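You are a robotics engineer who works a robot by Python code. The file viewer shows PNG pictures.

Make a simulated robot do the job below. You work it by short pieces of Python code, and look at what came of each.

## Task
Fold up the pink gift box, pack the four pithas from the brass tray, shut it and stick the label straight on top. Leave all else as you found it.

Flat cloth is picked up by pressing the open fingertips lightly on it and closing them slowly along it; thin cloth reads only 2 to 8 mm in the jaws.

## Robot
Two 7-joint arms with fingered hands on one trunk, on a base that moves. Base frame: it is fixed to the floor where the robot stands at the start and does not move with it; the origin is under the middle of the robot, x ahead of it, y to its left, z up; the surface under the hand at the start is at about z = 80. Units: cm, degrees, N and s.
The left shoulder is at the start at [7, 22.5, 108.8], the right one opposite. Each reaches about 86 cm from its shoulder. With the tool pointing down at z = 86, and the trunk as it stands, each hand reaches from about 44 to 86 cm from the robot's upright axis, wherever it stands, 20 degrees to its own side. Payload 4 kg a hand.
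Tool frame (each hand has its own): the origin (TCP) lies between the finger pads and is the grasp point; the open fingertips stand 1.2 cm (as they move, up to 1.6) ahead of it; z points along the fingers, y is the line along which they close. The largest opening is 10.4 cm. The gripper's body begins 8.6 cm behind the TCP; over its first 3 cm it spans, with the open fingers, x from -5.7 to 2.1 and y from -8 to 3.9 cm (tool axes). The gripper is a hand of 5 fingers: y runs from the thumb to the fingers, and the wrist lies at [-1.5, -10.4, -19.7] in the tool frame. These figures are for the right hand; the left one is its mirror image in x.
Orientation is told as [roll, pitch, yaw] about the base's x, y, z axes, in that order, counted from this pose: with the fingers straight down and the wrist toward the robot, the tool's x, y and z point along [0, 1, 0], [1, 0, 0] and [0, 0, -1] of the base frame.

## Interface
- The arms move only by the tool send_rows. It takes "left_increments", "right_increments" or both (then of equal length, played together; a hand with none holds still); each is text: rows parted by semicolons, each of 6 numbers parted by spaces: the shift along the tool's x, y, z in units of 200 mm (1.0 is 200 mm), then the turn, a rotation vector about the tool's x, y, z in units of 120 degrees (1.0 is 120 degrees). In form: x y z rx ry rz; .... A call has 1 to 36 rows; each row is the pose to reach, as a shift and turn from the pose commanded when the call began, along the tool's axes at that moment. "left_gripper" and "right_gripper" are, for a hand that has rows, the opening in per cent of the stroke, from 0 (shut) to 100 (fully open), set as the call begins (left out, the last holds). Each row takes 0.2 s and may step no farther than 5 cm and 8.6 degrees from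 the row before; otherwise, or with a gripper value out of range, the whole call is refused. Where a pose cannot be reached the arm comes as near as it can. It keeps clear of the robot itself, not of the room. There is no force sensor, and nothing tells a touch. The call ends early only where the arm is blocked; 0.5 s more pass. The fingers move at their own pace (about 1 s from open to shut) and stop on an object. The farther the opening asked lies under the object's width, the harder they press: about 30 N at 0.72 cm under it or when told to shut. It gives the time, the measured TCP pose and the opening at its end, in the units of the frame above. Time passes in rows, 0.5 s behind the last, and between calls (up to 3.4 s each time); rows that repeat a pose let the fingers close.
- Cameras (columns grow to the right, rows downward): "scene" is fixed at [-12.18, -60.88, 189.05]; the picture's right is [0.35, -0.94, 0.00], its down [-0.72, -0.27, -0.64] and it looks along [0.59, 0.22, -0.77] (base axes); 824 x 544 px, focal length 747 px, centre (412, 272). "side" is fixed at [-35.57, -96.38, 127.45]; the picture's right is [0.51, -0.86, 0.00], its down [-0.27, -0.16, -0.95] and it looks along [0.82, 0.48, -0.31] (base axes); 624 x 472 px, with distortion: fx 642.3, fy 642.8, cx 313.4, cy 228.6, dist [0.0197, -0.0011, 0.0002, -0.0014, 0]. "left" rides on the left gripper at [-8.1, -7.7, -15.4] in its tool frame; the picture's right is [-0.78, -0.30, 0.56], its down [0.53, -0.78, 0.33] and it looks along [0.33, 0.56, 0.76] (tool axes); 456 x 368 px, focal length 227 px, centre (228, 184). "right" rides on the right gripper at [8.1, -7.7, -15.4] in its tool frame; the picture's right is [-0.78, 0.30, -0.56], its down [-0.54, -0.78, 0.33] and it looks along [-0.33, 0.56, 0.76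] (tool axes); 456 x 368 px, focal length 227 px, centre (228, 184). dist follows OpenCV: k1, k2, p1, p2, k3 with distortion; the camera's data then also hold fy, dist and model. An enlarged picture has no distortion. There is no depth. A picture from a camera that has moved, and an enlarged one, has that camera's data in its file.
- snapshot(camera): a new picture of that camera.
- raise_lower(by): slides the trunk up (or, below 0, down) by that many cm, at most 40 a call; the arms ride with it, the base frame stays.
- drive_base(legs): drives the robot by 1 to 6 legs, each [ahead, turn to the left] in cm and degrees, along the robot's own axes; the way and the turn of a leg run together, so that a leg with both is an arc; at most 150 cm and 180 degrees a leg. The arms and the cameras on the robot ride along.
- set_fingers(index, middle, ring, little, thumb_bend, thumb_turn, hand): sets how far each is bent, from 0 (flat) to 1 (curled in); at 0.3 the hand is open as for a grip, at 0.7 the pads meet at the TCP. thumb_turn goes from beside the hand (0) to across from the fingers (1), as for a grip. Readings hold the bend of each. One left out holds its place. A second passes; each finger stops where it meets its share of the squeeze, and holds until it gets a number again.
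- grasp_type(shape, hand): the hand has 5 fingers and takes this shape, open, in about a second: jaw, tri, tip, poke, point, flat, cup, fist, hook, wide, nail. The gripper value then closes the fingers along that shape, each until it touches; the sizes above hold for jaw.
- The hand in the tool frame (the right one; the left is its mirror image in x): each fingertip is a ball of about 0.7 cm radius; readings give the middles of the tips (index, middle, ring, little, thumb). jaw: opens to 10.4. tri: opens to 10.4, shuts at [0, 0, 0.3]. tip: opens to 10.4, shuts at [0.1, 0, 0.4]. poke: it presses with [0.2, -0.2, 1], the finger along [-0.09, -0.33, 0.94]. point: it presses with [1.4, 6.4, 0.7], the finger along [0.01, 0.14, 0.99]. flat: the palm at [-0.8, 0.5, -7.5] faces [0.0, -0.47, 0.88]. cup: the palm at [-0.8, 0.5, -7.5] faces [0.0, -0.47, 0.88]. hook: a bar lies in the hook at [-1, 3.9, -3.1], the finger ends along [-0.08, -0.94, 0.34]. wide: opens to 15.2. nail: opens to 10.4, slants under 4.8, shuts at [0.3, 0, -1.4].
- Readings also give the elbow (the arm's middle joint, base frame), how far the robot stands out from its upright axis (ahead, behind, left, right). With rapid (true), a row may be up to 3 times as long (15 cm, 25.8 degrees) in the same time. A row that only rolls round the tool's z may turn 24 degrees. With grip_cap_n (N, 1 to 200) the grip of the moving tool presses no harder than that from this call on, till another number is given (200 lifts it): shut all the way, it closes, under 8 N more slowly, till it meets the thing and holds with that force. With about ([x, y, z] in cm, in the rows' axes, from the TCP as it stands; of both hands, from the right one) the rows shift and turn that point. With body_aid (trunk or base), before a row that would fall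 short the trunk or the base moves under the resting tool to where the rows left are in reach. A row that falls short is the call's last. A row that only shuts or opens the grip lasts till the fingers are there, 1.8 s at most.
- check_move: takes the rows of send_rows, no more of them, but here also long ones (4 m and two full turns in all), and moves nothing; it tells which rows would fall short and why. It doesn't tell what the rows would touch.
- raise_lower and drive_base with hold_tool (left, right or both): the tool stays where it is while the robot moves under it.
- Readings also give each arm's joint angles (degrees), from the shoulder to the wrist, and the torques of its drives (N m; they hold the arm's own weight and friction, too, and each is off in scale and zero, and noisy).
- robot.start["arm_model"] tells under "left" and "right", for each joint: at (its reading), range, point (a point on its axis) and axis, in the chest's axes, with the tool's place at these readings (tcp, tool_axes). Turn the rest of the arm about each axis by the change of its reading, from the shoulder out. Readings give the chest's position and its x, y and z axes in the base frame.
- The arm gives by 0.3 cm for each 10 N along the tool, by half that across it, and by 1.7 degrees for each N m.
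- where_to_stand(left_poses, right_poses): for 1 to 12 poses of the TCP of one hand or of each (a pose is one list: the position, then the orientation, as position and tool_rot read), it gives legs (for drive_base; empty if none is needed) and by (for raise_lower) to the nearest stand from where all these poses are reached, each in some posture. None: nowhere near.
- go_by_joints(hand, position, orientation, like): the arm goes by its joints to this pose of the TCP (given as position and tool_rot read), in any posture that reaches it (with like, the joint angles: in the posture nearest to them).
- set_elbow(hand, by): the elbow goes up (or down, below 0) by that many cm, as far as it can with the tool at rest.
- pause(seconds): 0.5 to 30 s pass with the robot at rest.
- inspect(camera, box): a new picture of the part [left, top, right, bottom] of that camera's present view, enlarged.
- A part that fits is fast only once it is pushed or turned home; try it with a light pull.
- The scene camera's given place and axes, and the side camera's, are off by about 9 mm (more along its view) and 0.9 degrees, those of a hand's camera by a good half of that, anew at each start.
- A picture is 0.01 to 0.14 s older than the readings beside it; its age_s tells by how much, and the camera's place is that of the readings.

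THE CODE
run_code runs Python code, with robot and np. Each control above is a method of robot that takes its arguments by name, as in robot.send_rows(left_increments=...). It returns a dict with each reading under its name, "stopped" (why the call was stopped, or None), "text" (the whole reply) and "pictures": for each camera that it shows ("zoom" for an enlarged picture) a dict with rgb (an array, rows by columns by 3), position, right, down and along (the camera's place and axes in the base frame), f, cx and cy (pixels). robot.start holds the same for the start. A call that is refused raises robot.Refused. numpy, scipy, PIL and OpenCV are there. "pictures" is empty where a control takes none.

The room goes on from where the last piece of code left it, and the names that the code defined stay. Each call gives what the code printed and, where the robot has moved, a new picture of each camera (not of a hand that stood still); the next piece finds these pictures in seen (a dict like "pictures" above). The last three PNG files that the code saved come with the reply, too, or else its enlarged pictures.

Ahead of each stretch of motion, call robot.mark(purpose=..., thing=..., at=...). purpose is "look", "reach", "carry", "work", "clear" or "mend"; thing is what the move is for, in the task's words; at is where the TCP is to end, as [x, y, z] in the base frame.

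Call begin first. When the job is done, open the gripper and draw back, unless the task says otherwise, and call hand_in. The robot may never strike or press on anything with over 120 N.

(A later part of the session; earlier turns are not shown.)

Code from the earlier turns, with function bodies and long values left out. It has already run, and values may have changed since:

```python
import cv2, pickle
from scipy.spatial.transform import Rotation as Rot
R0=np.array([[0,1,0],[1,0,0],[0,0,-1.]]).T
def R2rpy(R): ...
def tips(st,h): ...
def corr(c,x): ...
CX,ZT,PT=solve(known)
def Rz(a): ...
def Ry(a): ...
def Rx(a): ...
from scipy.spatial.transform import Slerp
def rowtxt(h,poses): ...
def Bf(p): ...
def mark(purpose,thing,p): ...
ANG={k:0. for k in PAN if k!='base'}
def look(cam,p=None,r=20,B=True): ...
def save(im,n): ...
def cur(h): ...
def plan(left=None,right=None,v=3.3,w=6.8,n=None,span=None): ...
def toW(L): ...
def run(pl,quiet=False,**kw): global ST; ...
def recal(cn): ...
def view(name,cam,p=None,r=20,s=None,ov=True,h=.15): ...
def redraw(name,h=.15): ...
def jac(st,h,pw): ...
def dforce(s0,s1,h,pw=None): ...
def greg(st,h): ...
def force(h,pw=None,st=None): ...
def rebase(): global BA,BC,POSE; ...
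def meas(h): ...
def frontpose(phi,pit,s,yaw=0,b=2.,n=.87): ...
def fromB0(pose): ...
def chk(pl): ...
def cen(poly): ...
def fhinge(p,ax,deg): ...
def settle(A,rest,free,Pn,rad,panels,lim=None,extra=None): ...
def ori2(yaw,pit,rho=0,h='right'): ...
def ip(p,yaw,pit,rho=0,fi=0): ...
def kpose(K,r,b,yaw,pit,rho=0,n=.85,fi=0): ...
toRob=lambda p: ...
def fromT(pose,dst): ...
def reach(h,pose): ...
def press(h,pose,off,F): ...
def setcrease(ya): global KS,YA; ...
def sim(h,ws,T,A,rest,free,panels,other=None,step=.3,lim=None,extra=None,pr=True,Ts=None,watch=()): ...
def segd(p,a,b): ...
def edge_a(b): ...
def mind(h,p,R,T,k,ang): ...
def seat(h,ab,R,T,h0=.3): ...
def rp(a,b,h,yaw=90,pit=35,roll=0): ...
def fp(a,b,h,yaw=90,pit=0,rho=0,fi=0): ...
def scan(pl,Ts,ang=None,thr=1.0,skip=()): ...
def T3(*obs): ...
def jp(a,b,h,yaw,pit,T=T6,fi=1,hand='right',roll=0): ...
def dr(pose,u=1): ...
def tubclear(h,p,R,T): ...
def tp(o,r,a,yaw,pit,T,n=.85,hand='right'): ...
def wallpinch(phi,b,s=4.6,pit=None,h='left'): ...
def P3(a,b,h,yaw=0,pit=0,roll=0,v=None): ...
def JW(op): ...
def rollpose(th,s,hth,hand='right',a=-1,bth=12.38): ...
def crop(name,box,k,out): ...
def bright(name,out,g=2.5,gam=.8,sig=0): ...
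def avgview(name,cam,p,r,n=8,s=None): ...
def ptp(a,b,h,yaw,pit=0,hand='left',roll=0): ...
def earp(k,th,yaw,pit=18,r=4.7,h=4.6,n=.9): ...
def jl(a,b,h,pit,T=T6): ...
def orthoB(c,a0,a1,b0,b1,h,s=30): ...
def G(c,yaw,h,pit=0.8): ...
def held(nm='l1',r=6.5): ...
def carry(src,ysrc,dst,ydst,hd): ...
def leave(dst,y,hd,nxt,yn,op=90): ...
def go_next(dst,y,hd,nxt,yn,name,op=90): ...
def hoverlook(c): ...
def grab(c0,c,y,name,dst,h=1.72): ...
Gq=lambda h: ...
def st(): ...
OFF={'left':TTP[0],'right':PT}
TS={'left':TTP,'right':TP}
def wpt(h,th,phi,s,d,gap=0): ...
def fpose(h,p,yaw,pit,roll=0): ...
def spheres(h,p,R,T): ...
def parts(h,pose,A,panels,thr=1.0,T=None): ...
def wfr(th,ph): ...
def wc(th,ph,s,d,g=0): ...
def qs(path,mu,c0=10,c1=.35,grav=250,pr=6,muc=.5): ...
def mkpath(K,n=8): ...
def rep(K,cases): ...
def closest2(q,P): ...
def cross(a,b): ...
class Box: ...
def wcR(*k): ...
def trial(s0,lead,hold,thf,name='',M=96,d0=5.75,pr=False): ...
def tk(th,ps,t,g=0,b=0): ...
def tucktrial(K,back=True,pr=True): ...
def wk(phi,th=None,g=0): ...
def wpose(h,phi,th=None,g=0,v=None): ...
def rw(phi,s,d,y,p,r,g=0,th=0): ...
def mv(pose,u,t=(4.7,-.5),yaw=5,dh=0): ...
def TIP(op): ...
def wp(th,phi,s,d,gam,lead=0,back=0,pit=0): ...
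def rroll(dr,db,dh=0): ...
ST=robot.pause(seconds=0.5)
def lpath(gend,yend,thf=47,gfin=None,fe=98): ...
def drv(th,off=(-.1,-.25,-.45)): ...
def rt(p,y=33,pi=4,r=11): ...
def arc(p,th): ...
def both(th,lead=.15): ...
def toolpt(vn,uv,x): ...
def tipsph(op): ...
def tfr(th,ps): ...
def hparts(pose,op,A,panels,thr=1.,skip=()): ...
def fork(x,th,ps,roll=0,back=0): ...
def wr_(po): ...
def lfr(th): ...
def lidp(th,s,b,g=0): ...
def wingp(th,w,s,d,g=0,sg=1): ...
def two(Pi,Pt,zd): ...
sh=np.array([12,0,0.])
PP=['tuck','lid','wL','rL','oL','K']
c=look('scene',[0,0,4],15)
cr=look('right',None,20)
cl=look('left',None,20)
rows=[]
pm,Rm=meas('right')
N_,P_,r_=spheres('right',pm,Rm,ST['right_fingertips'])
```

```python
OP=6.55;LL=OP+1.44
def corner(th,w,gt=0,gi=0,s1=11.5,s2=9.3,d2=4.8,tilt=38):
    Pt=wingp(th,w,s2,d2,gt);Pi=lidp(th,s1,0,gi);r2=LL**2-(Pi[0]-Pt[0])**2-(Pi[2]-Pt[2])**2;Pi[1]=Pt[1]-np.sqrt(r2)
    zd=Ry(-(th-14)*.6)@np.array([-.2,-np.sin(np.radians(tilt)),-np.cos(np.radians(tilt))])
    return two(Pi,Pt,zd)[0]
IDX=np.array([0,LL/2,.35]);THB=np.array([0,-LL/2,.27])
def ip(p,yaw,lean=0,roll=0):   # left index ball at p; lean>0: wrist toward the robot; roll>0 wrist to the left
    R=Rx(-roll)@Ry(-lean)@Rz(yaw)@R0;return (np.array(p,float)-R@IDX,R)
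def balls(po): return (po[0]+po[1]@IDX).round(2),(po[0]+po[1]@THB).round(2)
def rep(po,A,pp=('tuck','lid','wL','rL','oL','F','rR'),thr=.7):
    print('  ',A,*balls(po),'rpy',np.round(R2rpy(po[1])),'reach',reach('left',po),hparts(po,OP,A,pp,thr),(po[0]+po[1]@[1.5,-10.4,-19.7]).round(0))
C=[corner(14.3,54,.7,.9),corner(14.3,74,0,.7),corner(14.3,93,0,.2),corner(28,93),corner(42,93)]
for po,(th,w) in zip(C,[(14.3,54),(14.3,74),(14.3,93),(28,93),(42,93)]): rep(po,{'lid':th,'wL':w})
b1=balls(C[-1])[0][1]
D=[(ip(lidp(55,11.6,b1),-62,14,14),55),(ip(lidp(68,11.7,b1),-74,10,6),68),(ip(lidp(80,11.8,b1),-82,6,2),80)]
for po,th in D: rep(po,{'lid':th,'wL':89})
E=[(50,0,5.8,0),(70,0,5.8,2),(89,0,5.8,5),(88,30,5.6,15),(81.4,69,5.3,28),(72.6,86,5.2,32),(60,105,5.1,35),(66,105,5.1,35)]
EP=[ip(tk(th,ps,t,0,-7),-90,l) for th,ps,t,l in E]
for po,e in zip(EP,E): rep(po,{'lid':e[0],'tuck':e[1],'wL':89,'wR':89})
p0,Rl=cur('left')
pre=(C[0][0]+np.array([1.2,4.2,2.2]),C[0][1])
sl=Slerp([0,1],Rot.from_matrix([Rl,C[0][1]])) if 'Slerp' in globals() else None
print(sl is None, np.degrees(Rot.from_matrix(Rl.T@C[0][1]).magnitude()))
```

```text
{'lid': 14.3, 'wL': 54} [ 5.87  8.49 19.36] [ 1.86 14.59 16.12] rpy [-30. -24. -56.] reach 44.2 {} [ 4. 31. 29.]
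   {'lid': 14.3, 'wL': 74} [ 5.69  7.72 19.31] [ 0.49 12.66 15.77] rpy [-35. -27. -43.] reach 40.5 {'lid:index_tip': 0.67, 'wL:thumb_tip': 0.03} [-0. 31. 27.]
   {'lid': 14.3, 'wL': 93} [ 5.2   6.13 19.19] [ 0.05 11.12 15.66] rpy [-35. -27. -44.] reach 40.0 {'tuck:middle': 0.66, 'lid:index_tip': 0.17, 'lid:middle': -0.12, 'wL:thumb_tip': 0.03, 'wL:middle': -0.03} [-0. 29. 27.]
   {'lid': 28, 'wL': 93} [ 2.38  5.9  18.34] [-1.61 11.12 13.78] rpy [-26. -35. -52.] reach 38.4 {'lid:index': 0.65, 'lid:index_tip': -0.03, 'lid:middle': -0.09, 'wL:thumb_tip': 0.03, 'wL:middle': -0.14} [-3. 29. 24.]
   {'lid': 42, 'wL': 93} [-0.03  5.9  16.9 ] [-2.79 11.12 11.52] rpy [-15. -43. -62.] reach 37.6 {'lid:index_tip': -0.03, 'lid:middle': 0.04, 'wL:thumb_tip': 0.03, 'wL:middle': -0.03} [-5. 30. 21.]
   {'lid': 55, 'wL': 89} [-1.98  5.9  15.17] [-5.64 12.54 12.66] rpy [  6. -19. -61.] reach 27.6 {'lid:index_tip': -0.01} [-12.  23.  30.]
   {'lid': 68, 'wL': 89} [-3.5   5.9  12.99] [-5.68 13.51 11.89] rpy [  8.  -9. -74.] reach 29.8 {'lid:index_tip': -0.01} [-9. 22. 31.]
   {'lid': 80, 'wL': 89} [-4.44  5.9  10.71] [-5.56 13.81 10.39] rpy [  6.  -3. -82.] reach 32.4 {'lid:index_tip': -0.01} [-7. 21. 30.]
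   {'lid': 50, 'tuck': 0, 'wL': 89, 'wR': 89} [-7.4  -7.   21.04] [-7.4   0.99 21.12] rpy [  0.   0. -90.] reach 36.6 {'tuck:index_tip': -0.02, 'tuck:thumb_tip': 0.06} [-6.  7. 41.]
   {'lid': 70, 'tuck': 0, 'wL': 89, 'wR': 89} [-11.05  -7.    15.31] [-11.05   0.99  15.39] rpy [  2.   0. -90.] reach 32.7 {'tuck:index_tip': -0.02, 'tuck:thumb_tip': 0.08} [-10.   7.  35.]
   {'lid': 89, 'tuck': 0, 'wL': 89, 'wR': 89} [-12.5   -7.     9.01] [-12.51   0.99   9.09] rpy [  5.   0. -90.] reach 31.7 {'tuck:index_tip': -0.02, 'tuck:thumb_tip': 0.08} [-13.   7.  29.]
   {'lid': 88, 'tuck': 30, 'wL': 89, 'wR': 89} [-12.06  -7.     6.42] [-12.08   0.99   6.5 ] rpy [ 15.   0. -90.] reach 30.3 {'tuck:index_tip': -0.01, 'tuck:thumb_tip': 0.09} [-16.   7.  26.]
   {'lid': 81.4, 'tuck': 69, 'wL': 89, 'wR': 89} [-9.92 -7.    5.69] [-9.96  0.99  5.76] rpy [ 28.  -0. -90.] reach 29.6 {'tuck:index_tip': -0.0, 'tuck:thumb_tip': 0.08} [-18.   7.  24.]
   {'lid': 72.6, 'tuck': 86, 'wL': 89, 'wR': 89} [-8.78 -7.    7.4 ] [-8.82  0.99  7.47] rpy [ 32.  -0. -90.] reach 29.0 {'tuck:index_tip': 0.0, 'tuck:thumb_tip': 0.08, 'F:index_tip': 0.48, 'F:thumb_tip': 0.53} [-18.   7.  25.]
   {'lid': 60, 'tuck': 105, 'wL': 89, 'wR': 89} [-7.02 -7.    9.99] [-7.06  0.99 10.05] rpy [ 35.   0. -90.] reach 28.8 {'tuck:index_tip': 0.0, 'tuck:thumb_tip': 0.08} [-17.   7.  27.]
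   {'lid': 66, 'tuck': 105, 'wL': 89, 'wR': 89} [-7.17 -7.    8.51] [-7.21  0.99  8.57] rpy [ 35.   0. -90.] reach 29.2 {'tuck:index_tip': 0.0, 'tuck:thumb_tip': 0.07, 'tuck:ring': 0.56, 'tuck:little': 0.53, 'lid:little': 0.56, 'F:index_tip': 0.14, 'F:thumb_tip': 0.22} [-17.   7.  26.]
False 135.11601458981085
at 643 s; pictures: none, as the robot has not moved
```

```python
def corner(th,w,gt=0,gi=0,s1=11.5,s2=9.3,d2=4.8,tilt=52,k=.6):
    Pt=wingp(th,w,s2,d2,gt);Pi=lidp(th,s1,0,gi);r2=LL**2-(Pi[0]-Pt[0])**2-(Pi[2]-Pt[2])**2;Pi[1]=Pt[1]-np.sqrt(r2)
    zd=Ry(-(th-14)*k)@np.array([-.2,-np.sin(np.radians(tilt)),-np.cos(np.radians(tilt))])
    return two(Pi,Pt,zd)[0]
for kw in [dict(),dict(tilt=60),dict(tilt=50,s1=12,s2=9,d2=5),dict(tilt=45,s1=12,s2=8.6,d2=5),dict(tilt=52,s1=11.8,s2=8.8,d2=5,k=.3)]:
    print(kw)
    for th,w,gt,gi in [(14.3,54,.7,.9),(14.3,93,0,.2),(28,93,0,0),(42,93,0,0)]: rep(corner(th,w,gt,gi,**kw),{'lid':th,'wL':w})
```

```text
{}
   {'lid': 14.3, 'wL': 54} [ 5.87  8.49 19.36] [ 1.86 14.59 16.12] rpy [-37. -24. -56.] reach 46.7 {} [ 6. 32. 27.]
   {'lid': 14.3, 'wL': 93} [ 5.19  6.13 19.19] [ 0.05 11.12 15.66] rpy [-44. -27. -44.] reach 42.9 {'lid:index_tip': 0.17, 'lid:middle': 0.2, 'wL:thumb_tip': 0.04, 'wL:middle': 0.18} [ 2. 30. 25.]
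   {'lid': 28, 'wL': 93} [ 2.37  5.9  18.34] [-1.6  11.12 13.78] rpy [-34. -35. -52.] reach 41.2 {'lid:index_tip': -0.04, 'lid:middle': 0.11, 'wL:thumb_tip': 0.04, 'wL:middle': 0.06} [-1. 30. 23.]
   {'lid': 42, 'wL': 93} [-0.04  5.9  16.9 ] [-2.79 11.12 11.51] rpy [-22. -43. -62.] reach 40.1 {'lid:index_tip': -0.04, 'lid:middle': 0.16, 'wL:thumb_tip': 0.04, 'wL:middle': 0.13} [-3. 30. 20.]
{'tilt': 60}
   {'lid': 14.3, 'wL': 54} [ 5.87  8.49 19.36] [ 1.86 14.59 16.12] rpy [-42. -24. -56.] reach 48.2 {} [ 8. 32. 26.]
   {'lid': 14.3, 'wL': 93} [ 5.19  6.13 19.19] [ 0.05 11.12 15.65] rpy [-50. -27. -44.] reach 44.6 {'lid:index_tip': 0.16, 'lid:middle': 0.35, 'wL:thumb_tip': 0.04, 'wL:middle': 0.29} [ 3. 30. 23.]
   {'lid': 28, 'wL': 93} [ 2.37  5.9  18.34] [-1.6  11.12 13.78] rpy [-39. -35. -52.] reach 42.9 {'lid:index_tip': -0.04, 'lid:middle': 0.19, 'wL:thumb_tip': 0.04, 'wL:middle': 0.16} [ 1. 30. 22.]
   {'lid': 42, 'wL': 93} [-0.04  5.9  16.9 ] [-2.78 11.12 11.51] rpy [-27. -43. -62.] reach 41.7 {'lid:index_tip': -0.04, 'lid:middle': 0.23, 'wL:thumb_tip': 0.04, 'wL:middle': 0.21} [-1. 30. 20.]
{'tilt': 50, 's1': 12, 's2': 9, 'd2': 5}
   {'lid': 14.3, 'wL': 54} [ 5.75  9.09 19.85] [ 1.78 14.71 15.79] rpy [-37. -31. -54.] reach 45.9 {} [ 5. 33. 25.]
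   {'lid': 14.3, 'wL': 93} [ 5.08  6.83 19.68] [-0.07 11.11 15.31] rpy [-45. -34. -39.] reach 41.7 {'lid:index_tip': 0.17, 'lid:middle': 0.41, 'wL:thumb_tip': 0.04, 'wL:middle': 0.37} [-0. 31. 23.]
   {'lid': 28, 'wL': 93} [ 2.14  6.56 18.78] [-1.64 11.11 13.42] rpy [-34. -43. -50.] reach 40.9 {'lid:index': 0.63, 'lid:index_tip': -0.03, 'lid:middle': 0.26, 'wL:thumb_tip': 0.04, 'wL:middle': 0.23} [-2. 31. 21.]
   {'lid': 42, 'wL': 93} [-0.37  6.56 17.28] [-2.74 11.11 11.16] rpy [-21. -51. -62.] reach 40.8 {'lid:index': 0.69, 'lid:index_tip': -0.03, 'lid:middle': 0.32, 'wL:thumb_tip': 0.04, 'wL:middle': 0.31} [-4. 31. 18.]
{'tilt': 45, 's1': 12, 's2': 8.6, 'd2': 5}
   {'lid': 14.3, 'wL': 54} [ 5.75  9.33 19.85] [ 1.87 14.71 15.4 ] rpy [-34. -34. -54.] reach 45.1 {} [ 4. 33. 25.]
   {'lid': 14.3, 'wL': 93} [ 5.08  7.15 19.68] [ 0.03 11.11 14.93] rpy [-43. -37. -38.] reach 40.8 {'tuck:index': 0.69, 'lid:index': 0.6, 'lid:index_tip': 0.17, 'lid:middle': 0.42, 'wL:thumb_tip': 0.04, 'wL:middle': 0.43} [-2. 31. 22.]
   {'lid': 28, 'wL': 93} [ 2.15  6.85 18.79] [-1.46 11.11 13.07] rpy [-32. -46. -49.] reach 40.6 {'tuck:index': 0.62, 'lid:index': 0.51, 'lid:index_tip': -0.03, 'lid:middle': 0.31, 'wL:thumb_tip': 0.04, 'wL:middle': 0.35} [-3. 31. 20.]
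   {'lid': 42, 'wL': 93} [-0.36  6.85 17.28] [-2.47 11.11 10.86] rpy [-18. -54. -63.] reach 41.0 {'lid:index': 0.58, 'lid:index_tip': -0.03, 'lid:middle': 0.42, 'wL:thumb_tip': 0.04, 'wL:middle': 0.42} [-4. 31. 17.]
{'tilt': 52, 's1': 11.8, 's2': 8.8, 'd2': 5, 'k': 0.3}
   {'lid': 14.3, 'wL': 54} [ 5.8   9.09 19.65] [ 1.83 14.71 15.59] rpy [-38. -31. -54.] reach 46.3 {} [ 5. 33. 25.]
   {'lid': 14.3, 'wL': 93} [ 5.12  6.83 19.48] [-0.02 11.11 15.12] rpy [-46. -34. -39.] reach 42.3 {'lid:index_tip': 0.17, 'lid:middle': 0.45, 'wL:thumb_tip': 0.04, 'wL:middle': 0.4} [ 0. 31. 22.]
   {'lid': 28, 'wL': 93} [ 2.23  6.56 18.61] [-1.55 11.11 13.24] rpy [-38. -43. -50.] reach 42.4 {'lid:index': 0.69, 'lid:index_tip': -0.03, 'lid:middle': 0.32, 'wL:thumb_tip': 0.04, 'wL:middle': 0.31} [-1. 31. 20.]
   {'lid': 42, 'wL': 93} [-0.24  6.55 17.13] [-2.6  11.11 11.01] rpy [-27. -51. -62.] reach 43.1 {'lid:index_tip': -0.04, 'lid:middle': 0.42, 'wL:thumb_tip': 0.04, 'wL:middle': 0.43} [-1. 31. 17.]
at 643 s; pictures: none, as the robot has not moved
```

```python
KW=dict(tilt=50,s1=11.8,s2=8.9,d2=5,k=.35)
cn=lambda th,w,gt=0,gi=0:corner(th,w,gt,gi,**KW)
C0=cn(14.3,54.3,.9,1.0)
p0,Rl=cur('left');sl=Slerp([0,1],Rot.from_matrix([Rl,C0[1]]));SR=lambda u:sl(u).as_matrix()
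wa=[(p0+[-3,1.5,2.5],SR(.08)),(np.array([-7.5,16,17.5]),SR(.35)),(np.array([-2.5,20,20.5]),SR(.7)),(C0[0]+[1.3,4.6,1.8],SR(.97)),C0]
# right: roll upright about the ball, rolling on the rim
pm,Rm=meas('right');pc,Rc=cur('right');TB=Bf(tips(ST,'right')[0]);dP=pc-pm;dR=Rc@Rm.T
def rroll(d,extra=0):  # d>0: lean outward (deg), relative to the present pose
    Q=Rx(d);tip=TB+[0,-.7*np.radians(d),0];return (tip+Q@(pm-TB)+dP*(1+extra),dR@Q@Rm)
for d in (-17,0,16):
    po=rroll(d);pe=(po[0]-dP,dR.T@po[1]);print(d,np.round(R2rpy(pe[1])),(pe[1]@[.01,.14,.99]).round(2),reach('right',pe),[parts('right',pe,{'lid':th,'wR':w},['wR','lid','tuck'],.8,ST['right_fingertips']) for th,w in ((14,94),(30,94),(45,90),(85,89))])
pl=plan(left=wa,right=[rroll(-8),rroll(-17)],span={'right':(.3,.85)})
for i,po in enumerate(pl['left']): print(i,po[0].round(1),reach('left',po),hparts(po,OP if i>2 else 5,{},['tuck','lid','wL','rL','F','K'],1.5))
chk(pl)
def coarse(ps_,h='left'):
    t=robot.check_move(**{h+'_increments':rowtxt(h,toW(ps_))})['text'];print(t[:900].split('fingertips')[0])
b1=balls(cn(42,93))[0][1]
D=[ip(lidp(55,11.9,b1),-62,14,26),ip(lidp(68,12,b1),-74,10,12),ip(lidp(80,12,b1),-82,6,4)]
coarse(pl['left'][3::4]+[C0,cn(14.3,93),cn(28,93),cn(42,93)]+D+EP)
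```

```text
-17 [-3.  5. 35.] [ 0.06 -0.   -1.  ] 29.7 [{'wR:index': 0.04}, {'wR:index': -0.1, 'wR:index_tip': 0.02}, {'wR:index': -0.41, 'wR:index_tip': -0.33, 'lid:index': 0.73}, {'wR:index': 0.78, 'wR:index_tip': -0.31, 'lid:index': 0.69, 'lid:index_tip': -0.18}]
0 [11. -4. 35.] [ 0.06  0.29 -0.96] 31.6 [{'wR:index': 0.64}, {'wR:index': 0.52, 'wR:index_tip': 0.23}, {'wR:index': 0.21, 'wR:index_tip': -0.12}, {'wR:index_tip': -0.11, 'lid:index_tip': 0.03}]
16 [ 25. -13.  33.] [ 0.06  0.54 -0.84] 34.8 [{}, {'wR:index_tip': 0.43}, {'wR:index': 0.75, 'wR:index_tip': 0.07}, {'wR:index_tip': 0.08, 'lid:index_tip': 0.22}]
0 [-5.6 10.4 11.6] 29.1 {}
1 [-7.2 11.3 13.1] 25.4 {}
2 [-7.3 12.2 14.2] 22.9 {}
3 [-7.4 13.2 15.1] 20.6 {}
4 [-7.5 14.  15.9] 18.7 {}
5 [-7.5 14.9 16.6] 17.3 {}
6 [-7.5 15.6 17.2] 16.6 {}
7 [-7.5 16.4 17.8] 16.6 {}
8 [-7.2 17.1 18.4] 17.3 {}
9 [-6.6 17.9 19. ] 18.8 {}
10 [-5.9 18.6 19.5] 20.8 {}
11 [-5.  19.2 19.9] 23.3 {}
12 [-4.  19.7 20.3] 26.1 {}
13 [-3.  20.  20.5] 28.9 {}
14 [-2.  20.  20.5] 31.7 {}
15 [-0.4 19.8 20.4] 35.0 {}
16 [ 1.5 19.3 20.3] 38.5 {}
17 [ 3.4 18.7 20.2] 41.9 {}
18 [ 4.8 17.8 20. ] 44.8 {}
19 [ 5.3 16.8 19.7] 46.9 {}
20 [ 4.6 14.2 18.7] 46.5 {}
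21 [ 4.  12.2 17.9] 46.1 {'lid:index_tip': 0.96, 'wL:thumb_tip': 0.93}
22 rows: left hand would fall short: row 2, 3, 4, 5, 6, 7, 8, 9, 10, 11, 12, 13, 14, 15, 16, 17, 18, 19, 20, 21, 22 (row 2: the arm would meet the robot's body; short by 1.9 cm and 5.0 degrees; another posture of the arm reaches the last pose; with body_aid the robot looks for a place from which the rows are in reach)
left 
left hand would fall short: row 1, 2, 3, 4, 5, 6, 7, 8 (row 1: the arm would meet the robot's body; short by 3.5 cm and 13.0 degrees; another posture of the arm reaches the last pose; with body_aid the robot looks for a place from which the rows are in reach)
left
at 643 s; pictures: scene, side
```

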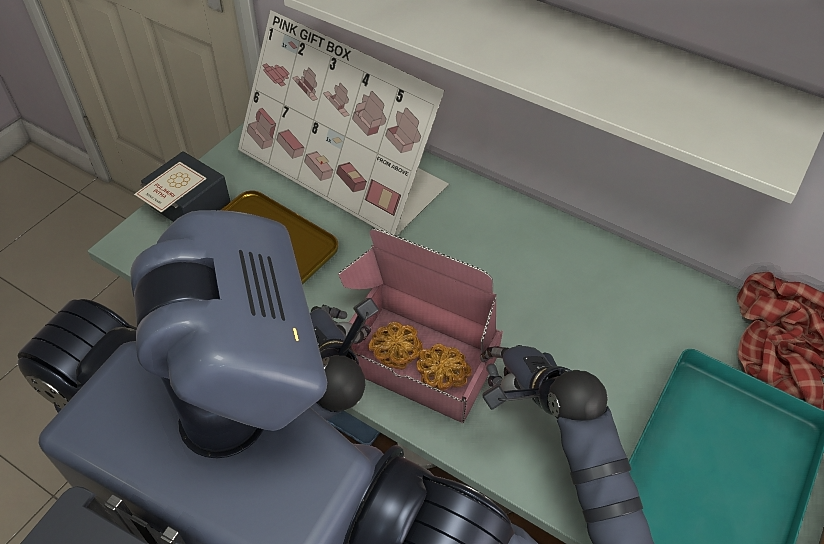

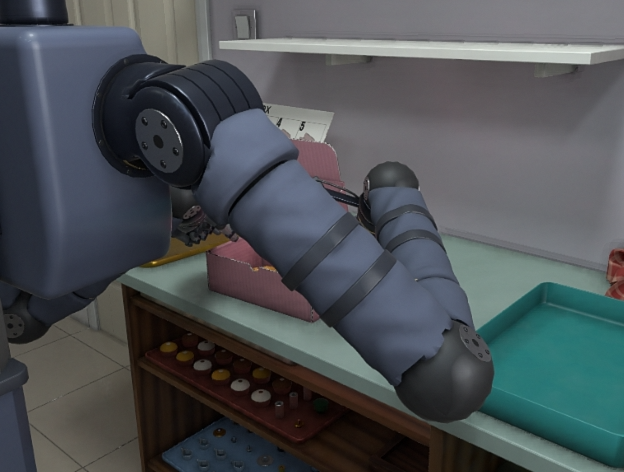

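```python
def wrist(po): return (po[0]+po[1]@[1.5,-10.4,-19.7]).round(0)
print(wrist((p0,Rl)))
def allparts(po,op=OP):
    N,Pn,rad=tipsph(op);Pn=Pn@po[1].T+po[0];return round(float((Pn[:,2]-rad).min()),1)
wa=[(np.array([-4.6,14.5,11.2]),SR(.05)),(np.array([-1.5,20,10.5]),SR(.22)),(np.array([2.5,22.5,12.5]),SR(.5)),(C0[0]+[1.3,5.5,0],SR(.92)),C0]
pl=plan(left=wa,right=[rroll(-8),rroll(-17)],span={'right':(.3,.85)})
for i,po in enumerate(pl['left']): print(i,po[0].round(1),wrist(po),reach('left',po),allparts(po),hparts(po,OP if i>2 else 5,{},['tuck','lid','wL','rL','oL','F','K'],1.5))
chk(pl)
coarse(pl['left'][3::4]+[C0,cn(14.3,93),cn(28,93),cn(42,93)]+D+EP)
```

```text
[-21.   2.  23.]
0 [-4.5 11.9 11. ] [-22.   5.  23.] 29.3 9.9 {}
1 [-4.6 14.7 11.2] [-23.   9.  23.] 26.4 10.1 {}
2 [-4.1 16.7 11. ] [-23.  13.  22.] 24.7 9.8 {}
3 [-3.  18.4 10.7] [-23.  16.  21.] 24.2 9.5 {}
4 [-1.9 19.7 10.5] [-22.  19.  20.] 24.4 9.2 {}
5 [-1.  20.4 10.5] [-21.  22.  20.] 24.9 9.1 {}
6 [-0.2 21.1 10.7] [-20.  25.  20.] 25.7 9.2 {}
7 [ 0.5 21.6 11.1] [-19.  28.  19.] 26.8 9.4 {}
8 [ 1.3 22.1 11.5] [-18.  30.  19.] 28.2 9.7 {}
9 [ 1.9 22.4 12. ] [-17.  32.  19.] 29.7 10.0 {}
10 [ 2.4 22.5 12.4] [-15.  34.  20.] 31.3 10.4 {}
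11 [ 2.9 22.5 13. ] [-14.  36.  20.] 33.0 10.8 {}
12 [ 3.3 22.3 13.6] [-12.  37.  20.] 34.7 11.3 {}
13 [ 3.8 22.  14.4] [-10.  39.  21.] 36.4 12.0 {}
14 [ 4.2 21.6 15.3] [-8. 39. 22.] 38.0 12.8 {}
15 [ 4.6 21.  16.1] [-5. 40. 23.] 39.7 13.5 {}
16 [ 4.9 20.3 16.9] [-3. 40. 23.] 41.4 14.2 {}
17 [ 5.1 19.5 17.4] [-1. 40. 24.] 43.0 14.7 {}
18 [ 5.2 18.6 17.8] [ 1. 39. 25.] 44.6 15.0 {}
19 [ 5.2 17.4 17.9] [ 3. 38. 25.] 46.0 15.1 {}
20 [ 4.5 14.3 17.9] [ 4. 35. 25.] 46.1 15.0 {}
21 [ 4.  12.2 17.9] [ 5. 33. 26.] 46.1 15.0 {'lid:index_tip': 0.96, 'wL:thumb_tip': 0.93}
22 rows: ok
every row is in reach
left
at 643 s; pictures: scene, side
```

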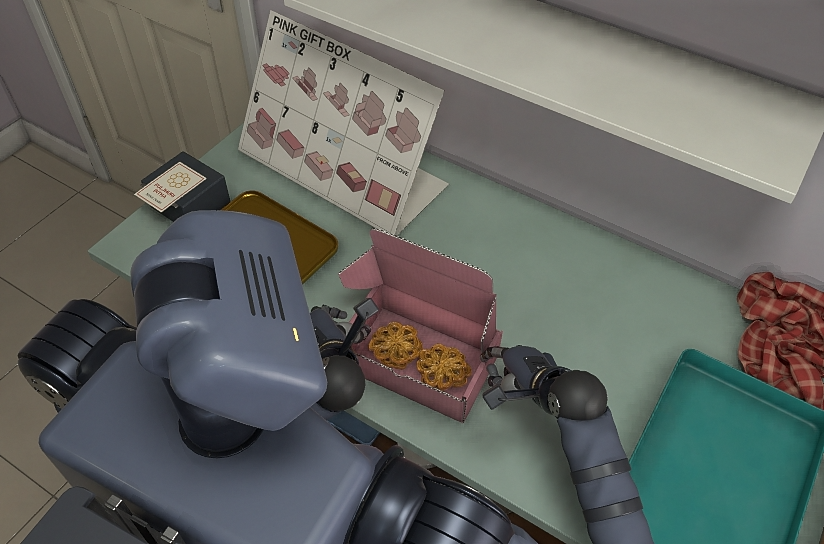

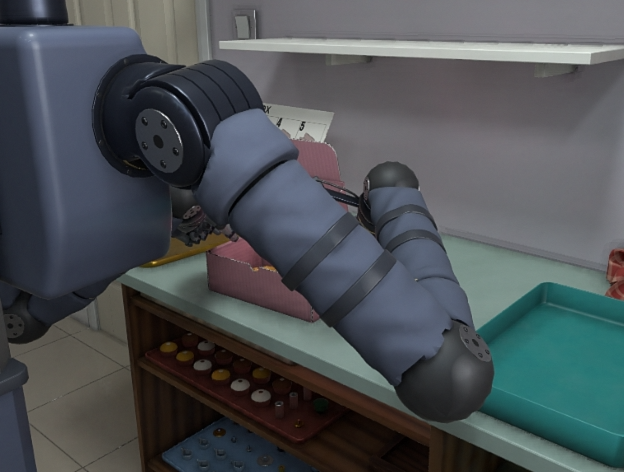

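```python
pl=plan(left=wa,right=[rroll(-8),rroll(-17)],span={'right':(.3,.85)},v=2.8)
if chk(pl):
    mark('mend','left wing and lid of the gift box',C0[0])
    run(pl,left_gripper=63,grip_cap_n=200)
    print(force('right'),ST['left_elbow'],Bf(ST['left_elbow']).round(1))
    view('s1','scene',[1,0,13],20)
    view('s3','right')
    view('s2','left')
```

```text
22 rows: ok
t 648.4 stopped None
left B [ 4.1  12.07 17.99] rpy [-37.1 -30.4 -54.2] err [ 0.13 -0.16  0.08] [-0.3  0.1  0.1] open 6.48 tip [0.44, 0.93, 0.95, 0.96, 0.46, 0.99]
   tips [[6.05, 9.03, 19.77], [5.86, 15.7, 20.56], [7.22, 17.0, 20.24], [8.31, 17.62, 20.05], [2.07, 14.64, 15.72]]
   q [55.7, 55.6, -64.8, 95.1, -35.7, 48.7, 132.0] tau [12.77, 3.33, 6.43, 1.74, 0.66, -0.26, -0.02]
right B [ -3.67 -15.79   9.08] rpy [-3.   4.8 34.7] err [0.11 0.06 0.62] [ 1.  -1.5 -0.1] open 0.0 point [0.29, 1.0, 1.0, 1.0, 0.98, 0.87]
   tips [[0.63, -11.11, 8.49], [-3.47, -16.38, 14.93], [-2.86, -17.83, 15.6], [-2.09, -18.75, 16.02], [-2.06, -12.3, 11.46]]
   q [24.2, 43.8, -31.0, 132.6, 44.6, -88.2, 17.4] tau [4.7, 9.01, 0.83, 0.4, 0.49, -0.96, -0.33]
(array([ -3.8,  -2.1, -10.7]), array([ 0.97,  2.01,  0.09, -0.49,  0.17,  0.1 , -0.2 ])) [36.04, 13.54, 107.06] [-21.   49.9  27.3]
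Traceback (most recent call last):
  File "code253", line 6, in <module>
    view('s1','scene',[1,0,13],20)
    ~~~~^^^^^^^^^^^^^^^^^^^^^^^^^^
  File "code23", line 4, in view
    c=look(cam,p,r);s=s or {'scene':1.5,'side':2,'left':2.5,'right':2.5}[cam];V[name]=(c,s)
  File "code15", line 41, in look
    c0=C(cam,robot.snapshot(camera=cam)['pictures'][cam])
TypeError: 'list' object is not callable
at 648 s; pictures: scene, right, left, side
```

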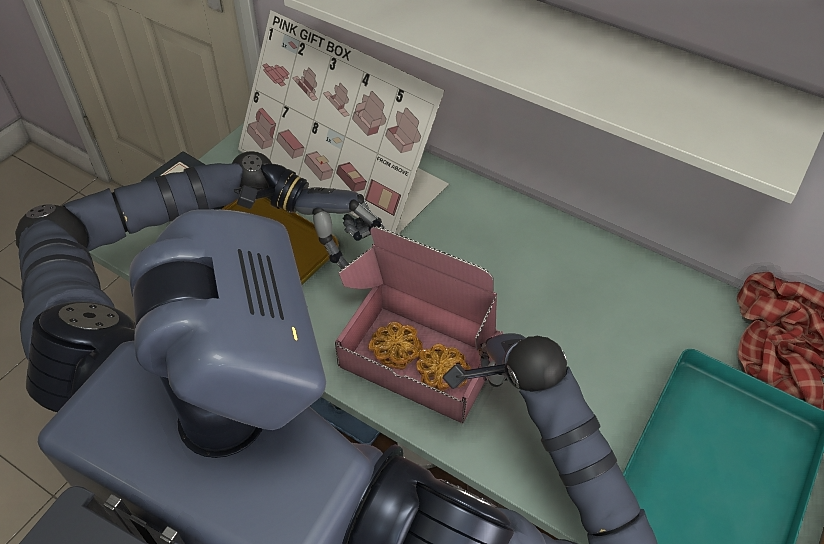

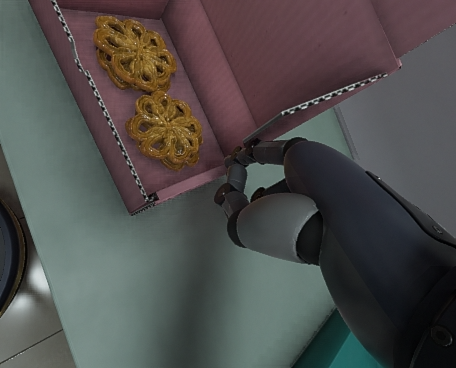

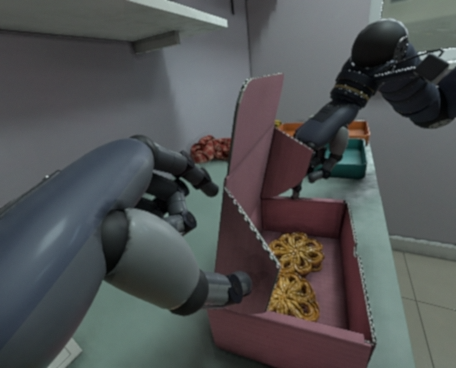

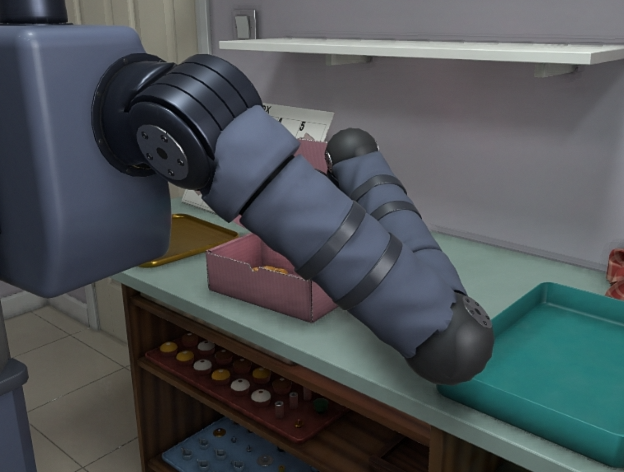

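```python
def C(name,c): return corr(c,CX[name])
view('s1','scene',[1,0,13],20)
view('s3','right',[2,-10,12],12)
view('s2','left')
```

```text
at 648 s; pictures: s1.png, s3.png, s2.png
```

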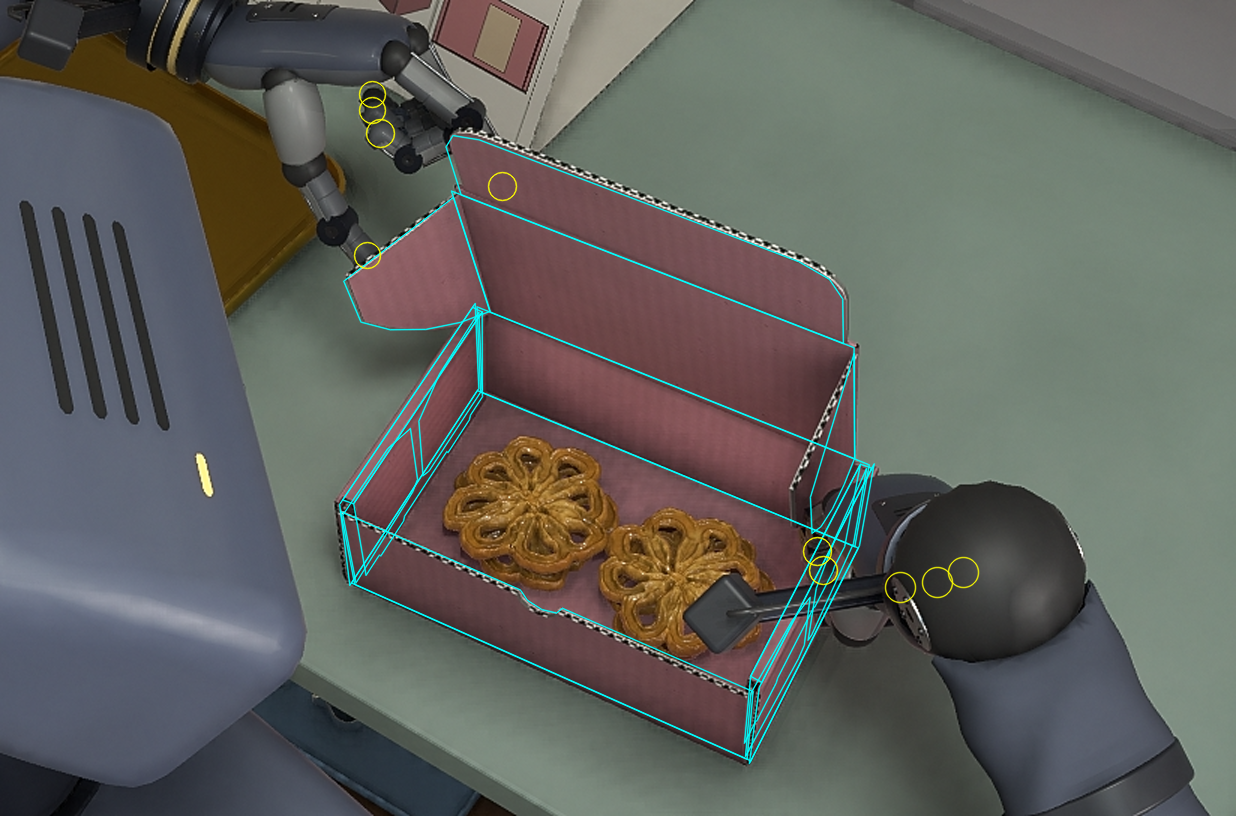

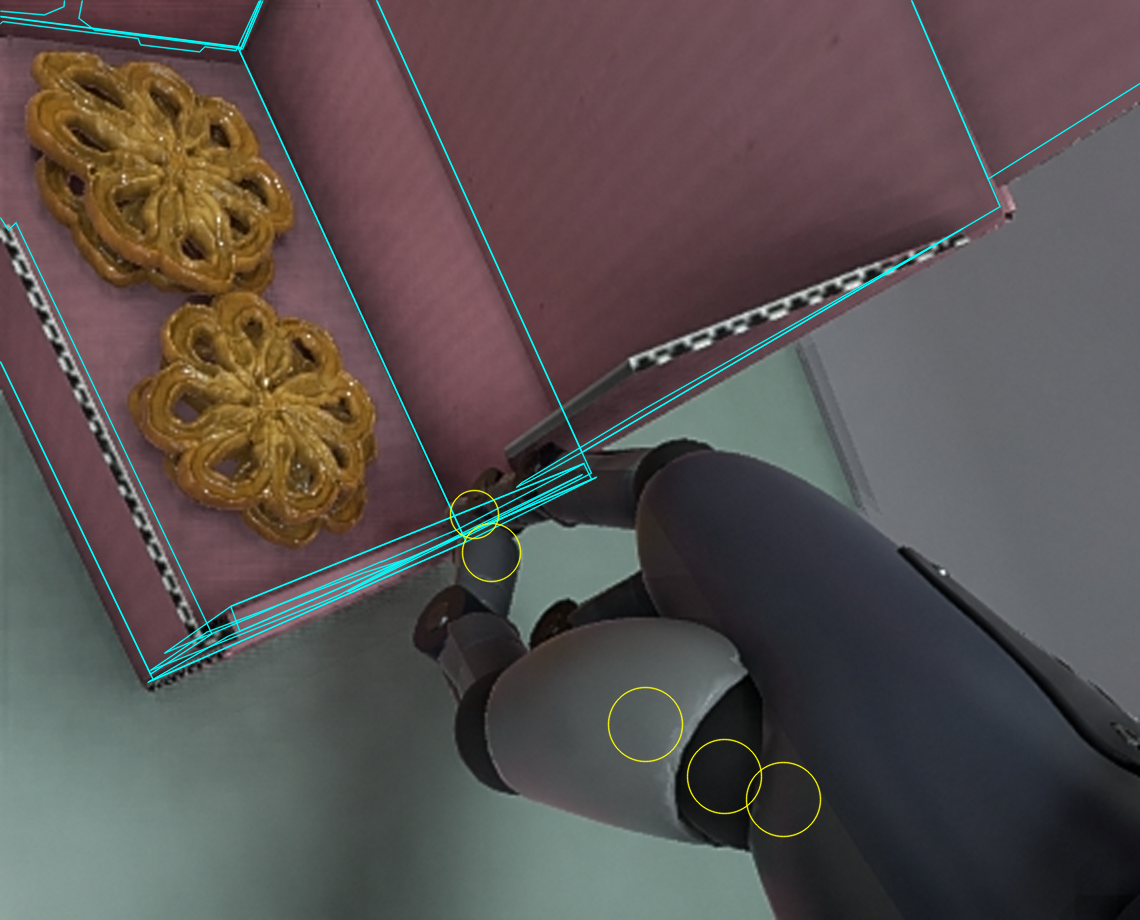

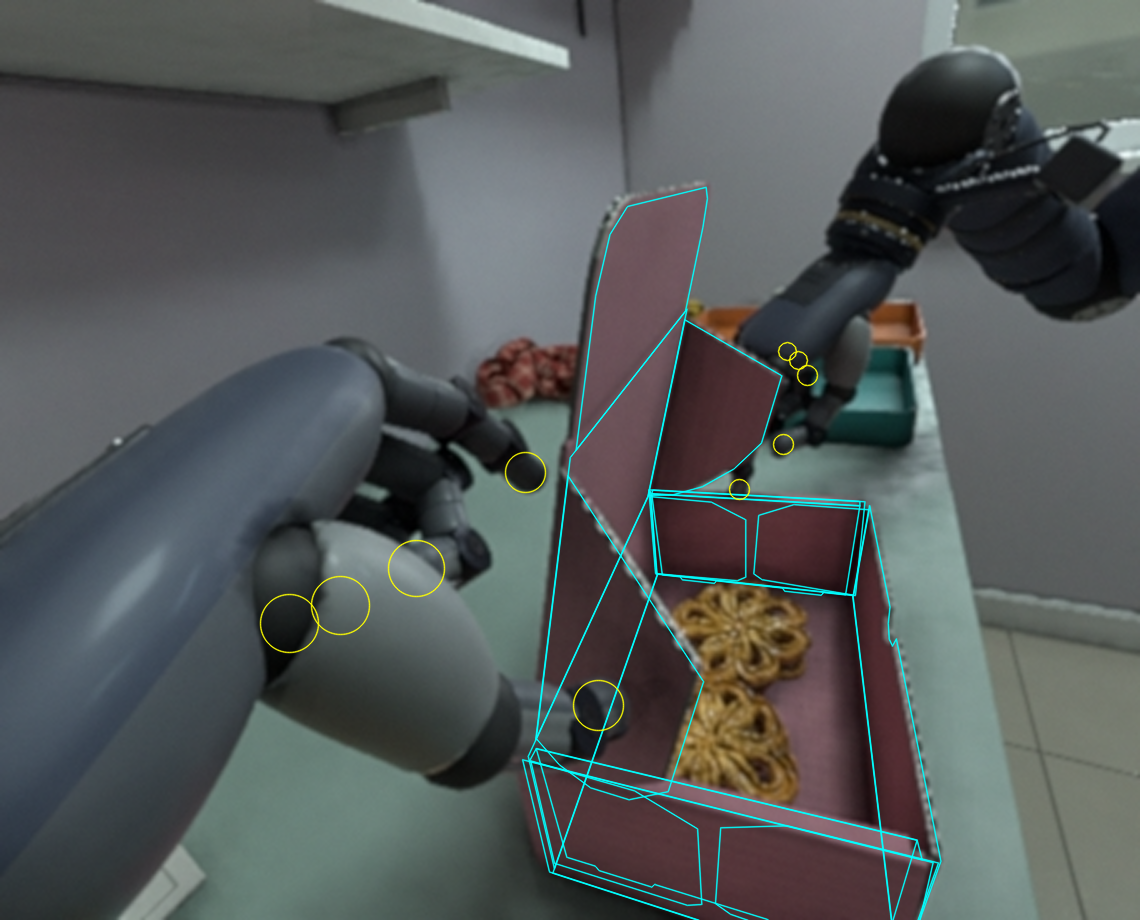

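```python
ANG.update(wR=94)
wa=[cn(13.8,56,0,.9),cn(13.8,68,0,.75),cn(13.8,81,0,.5),cn(14,91,0,.2),cn(16.5,93,0,0),cn(22,93),cn(28,93),cn(35,93)]
pl=plan(left=wa,v=.75,w=4)
for i,po in enumerate(pl['left']): print(i,*balls(po))
if chk(pl):
    mark('mend','left wing and lid of the gift box',wa[-1][0])
    run(pl)
    print(force('right'),force('left'))
    ANG.update(lid=35,wL=93)
    view('s1','scene',[1,0,11],18)
    view('s3','right')
    view('s2','left')
```

```text
0 [ 5.91  9.05 19.68] [ 1.69 14.53 15.67]
1 [ 5.9   8.83 19.66] [ 1.29 13.94 15.59]
2 [ 5.79  8.67 19.64] [ 0.85 13.37 15.48]
3 [ 5.62  8.24 19.6 ] [ 0.45 12.65 15.38]
4 [ 5.42  7.57 19.55] [ 0.18 11.86 15.31]
5 [ 5.15  6.86 19.49] [1.000e-02 1.126e+01 1.525e+01]
6 [ 4.34  6.49 19.32] [-0.41 11.11 14.85]
7 [ 3.56  6.49 19.1 ] [-0.87 11.11 14.33]
8 [ 2.8   6.49 18.84] [-1.3  11.11 13.77]
9 [ 2.06  6.49 18.53] [-1.68 11.11 13.19]
10 [ 1.34  6.49 18.16] [-2.03 11.11 12.58]
11 [ 0.95  6.49 17.94] [-2.2  11.11 12.24]
12 rows: ok
t 651.2 stopped None
left B [-0.63  9.12 15.17] rpy [-31.7 -46.2 -55. ] err [-0.04  0.07 -0.1 ] [-0.2 -0.   0.2] open 6.62 tip [0.44, 0.93, 0.95, 0.96, 0.44, 1.0]
   tips [[0.98, 6.51, 17.94], [0.42, 13.24, 17.34], [1.79, 14.55, 17.09], [2.88, 15.2, 17.03], [-2.31, 11.24, 11.99]]
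   q [34.1, 56.2, -53.0, 105.5, -27.6, 38.5, 106.5] tau [9.27, 4.87, 5.13, 4.23, 0.53, 0.38, -0.07]
right B [ -3.72 -15.78   9.07] rpy [-3.1  4.9 34.8] err [0.06 0.07 0.61] [ 0.9 -1.5  0. ] open 0.0 point [0.29, 1.0, 1.0, 1.0, 0.98, 0.87]
   tips [[0.57, -11.1, 8.47], [-3.51, -16.36, 14.92], [-2.9, -17.81, 15.59], [-2.14, -18.73, 16.01], [-2.12, -12.28, 11.44]]
   q [24.1, 43.8, -31.0, 132.6, 44.7, -88.2, 17.3] tau [4.72, 9.38, 1.43, 0.18, 0.35, -0.57, -0.37]
(array([ -2.2,  -1.4, -10.5]), array([ 0.44,  2.67,  0.36, -0.64,  0.23,  0.14, -0.26])) (array([-1. , -3.6, -0.5]), array([ 0.03, -0.3 ,  0.42,  0.18, -0.08,  0.02, -0.  ]))
at 651 s; pictures: scene, left, side, s1.png, s3.png, s2.png
```

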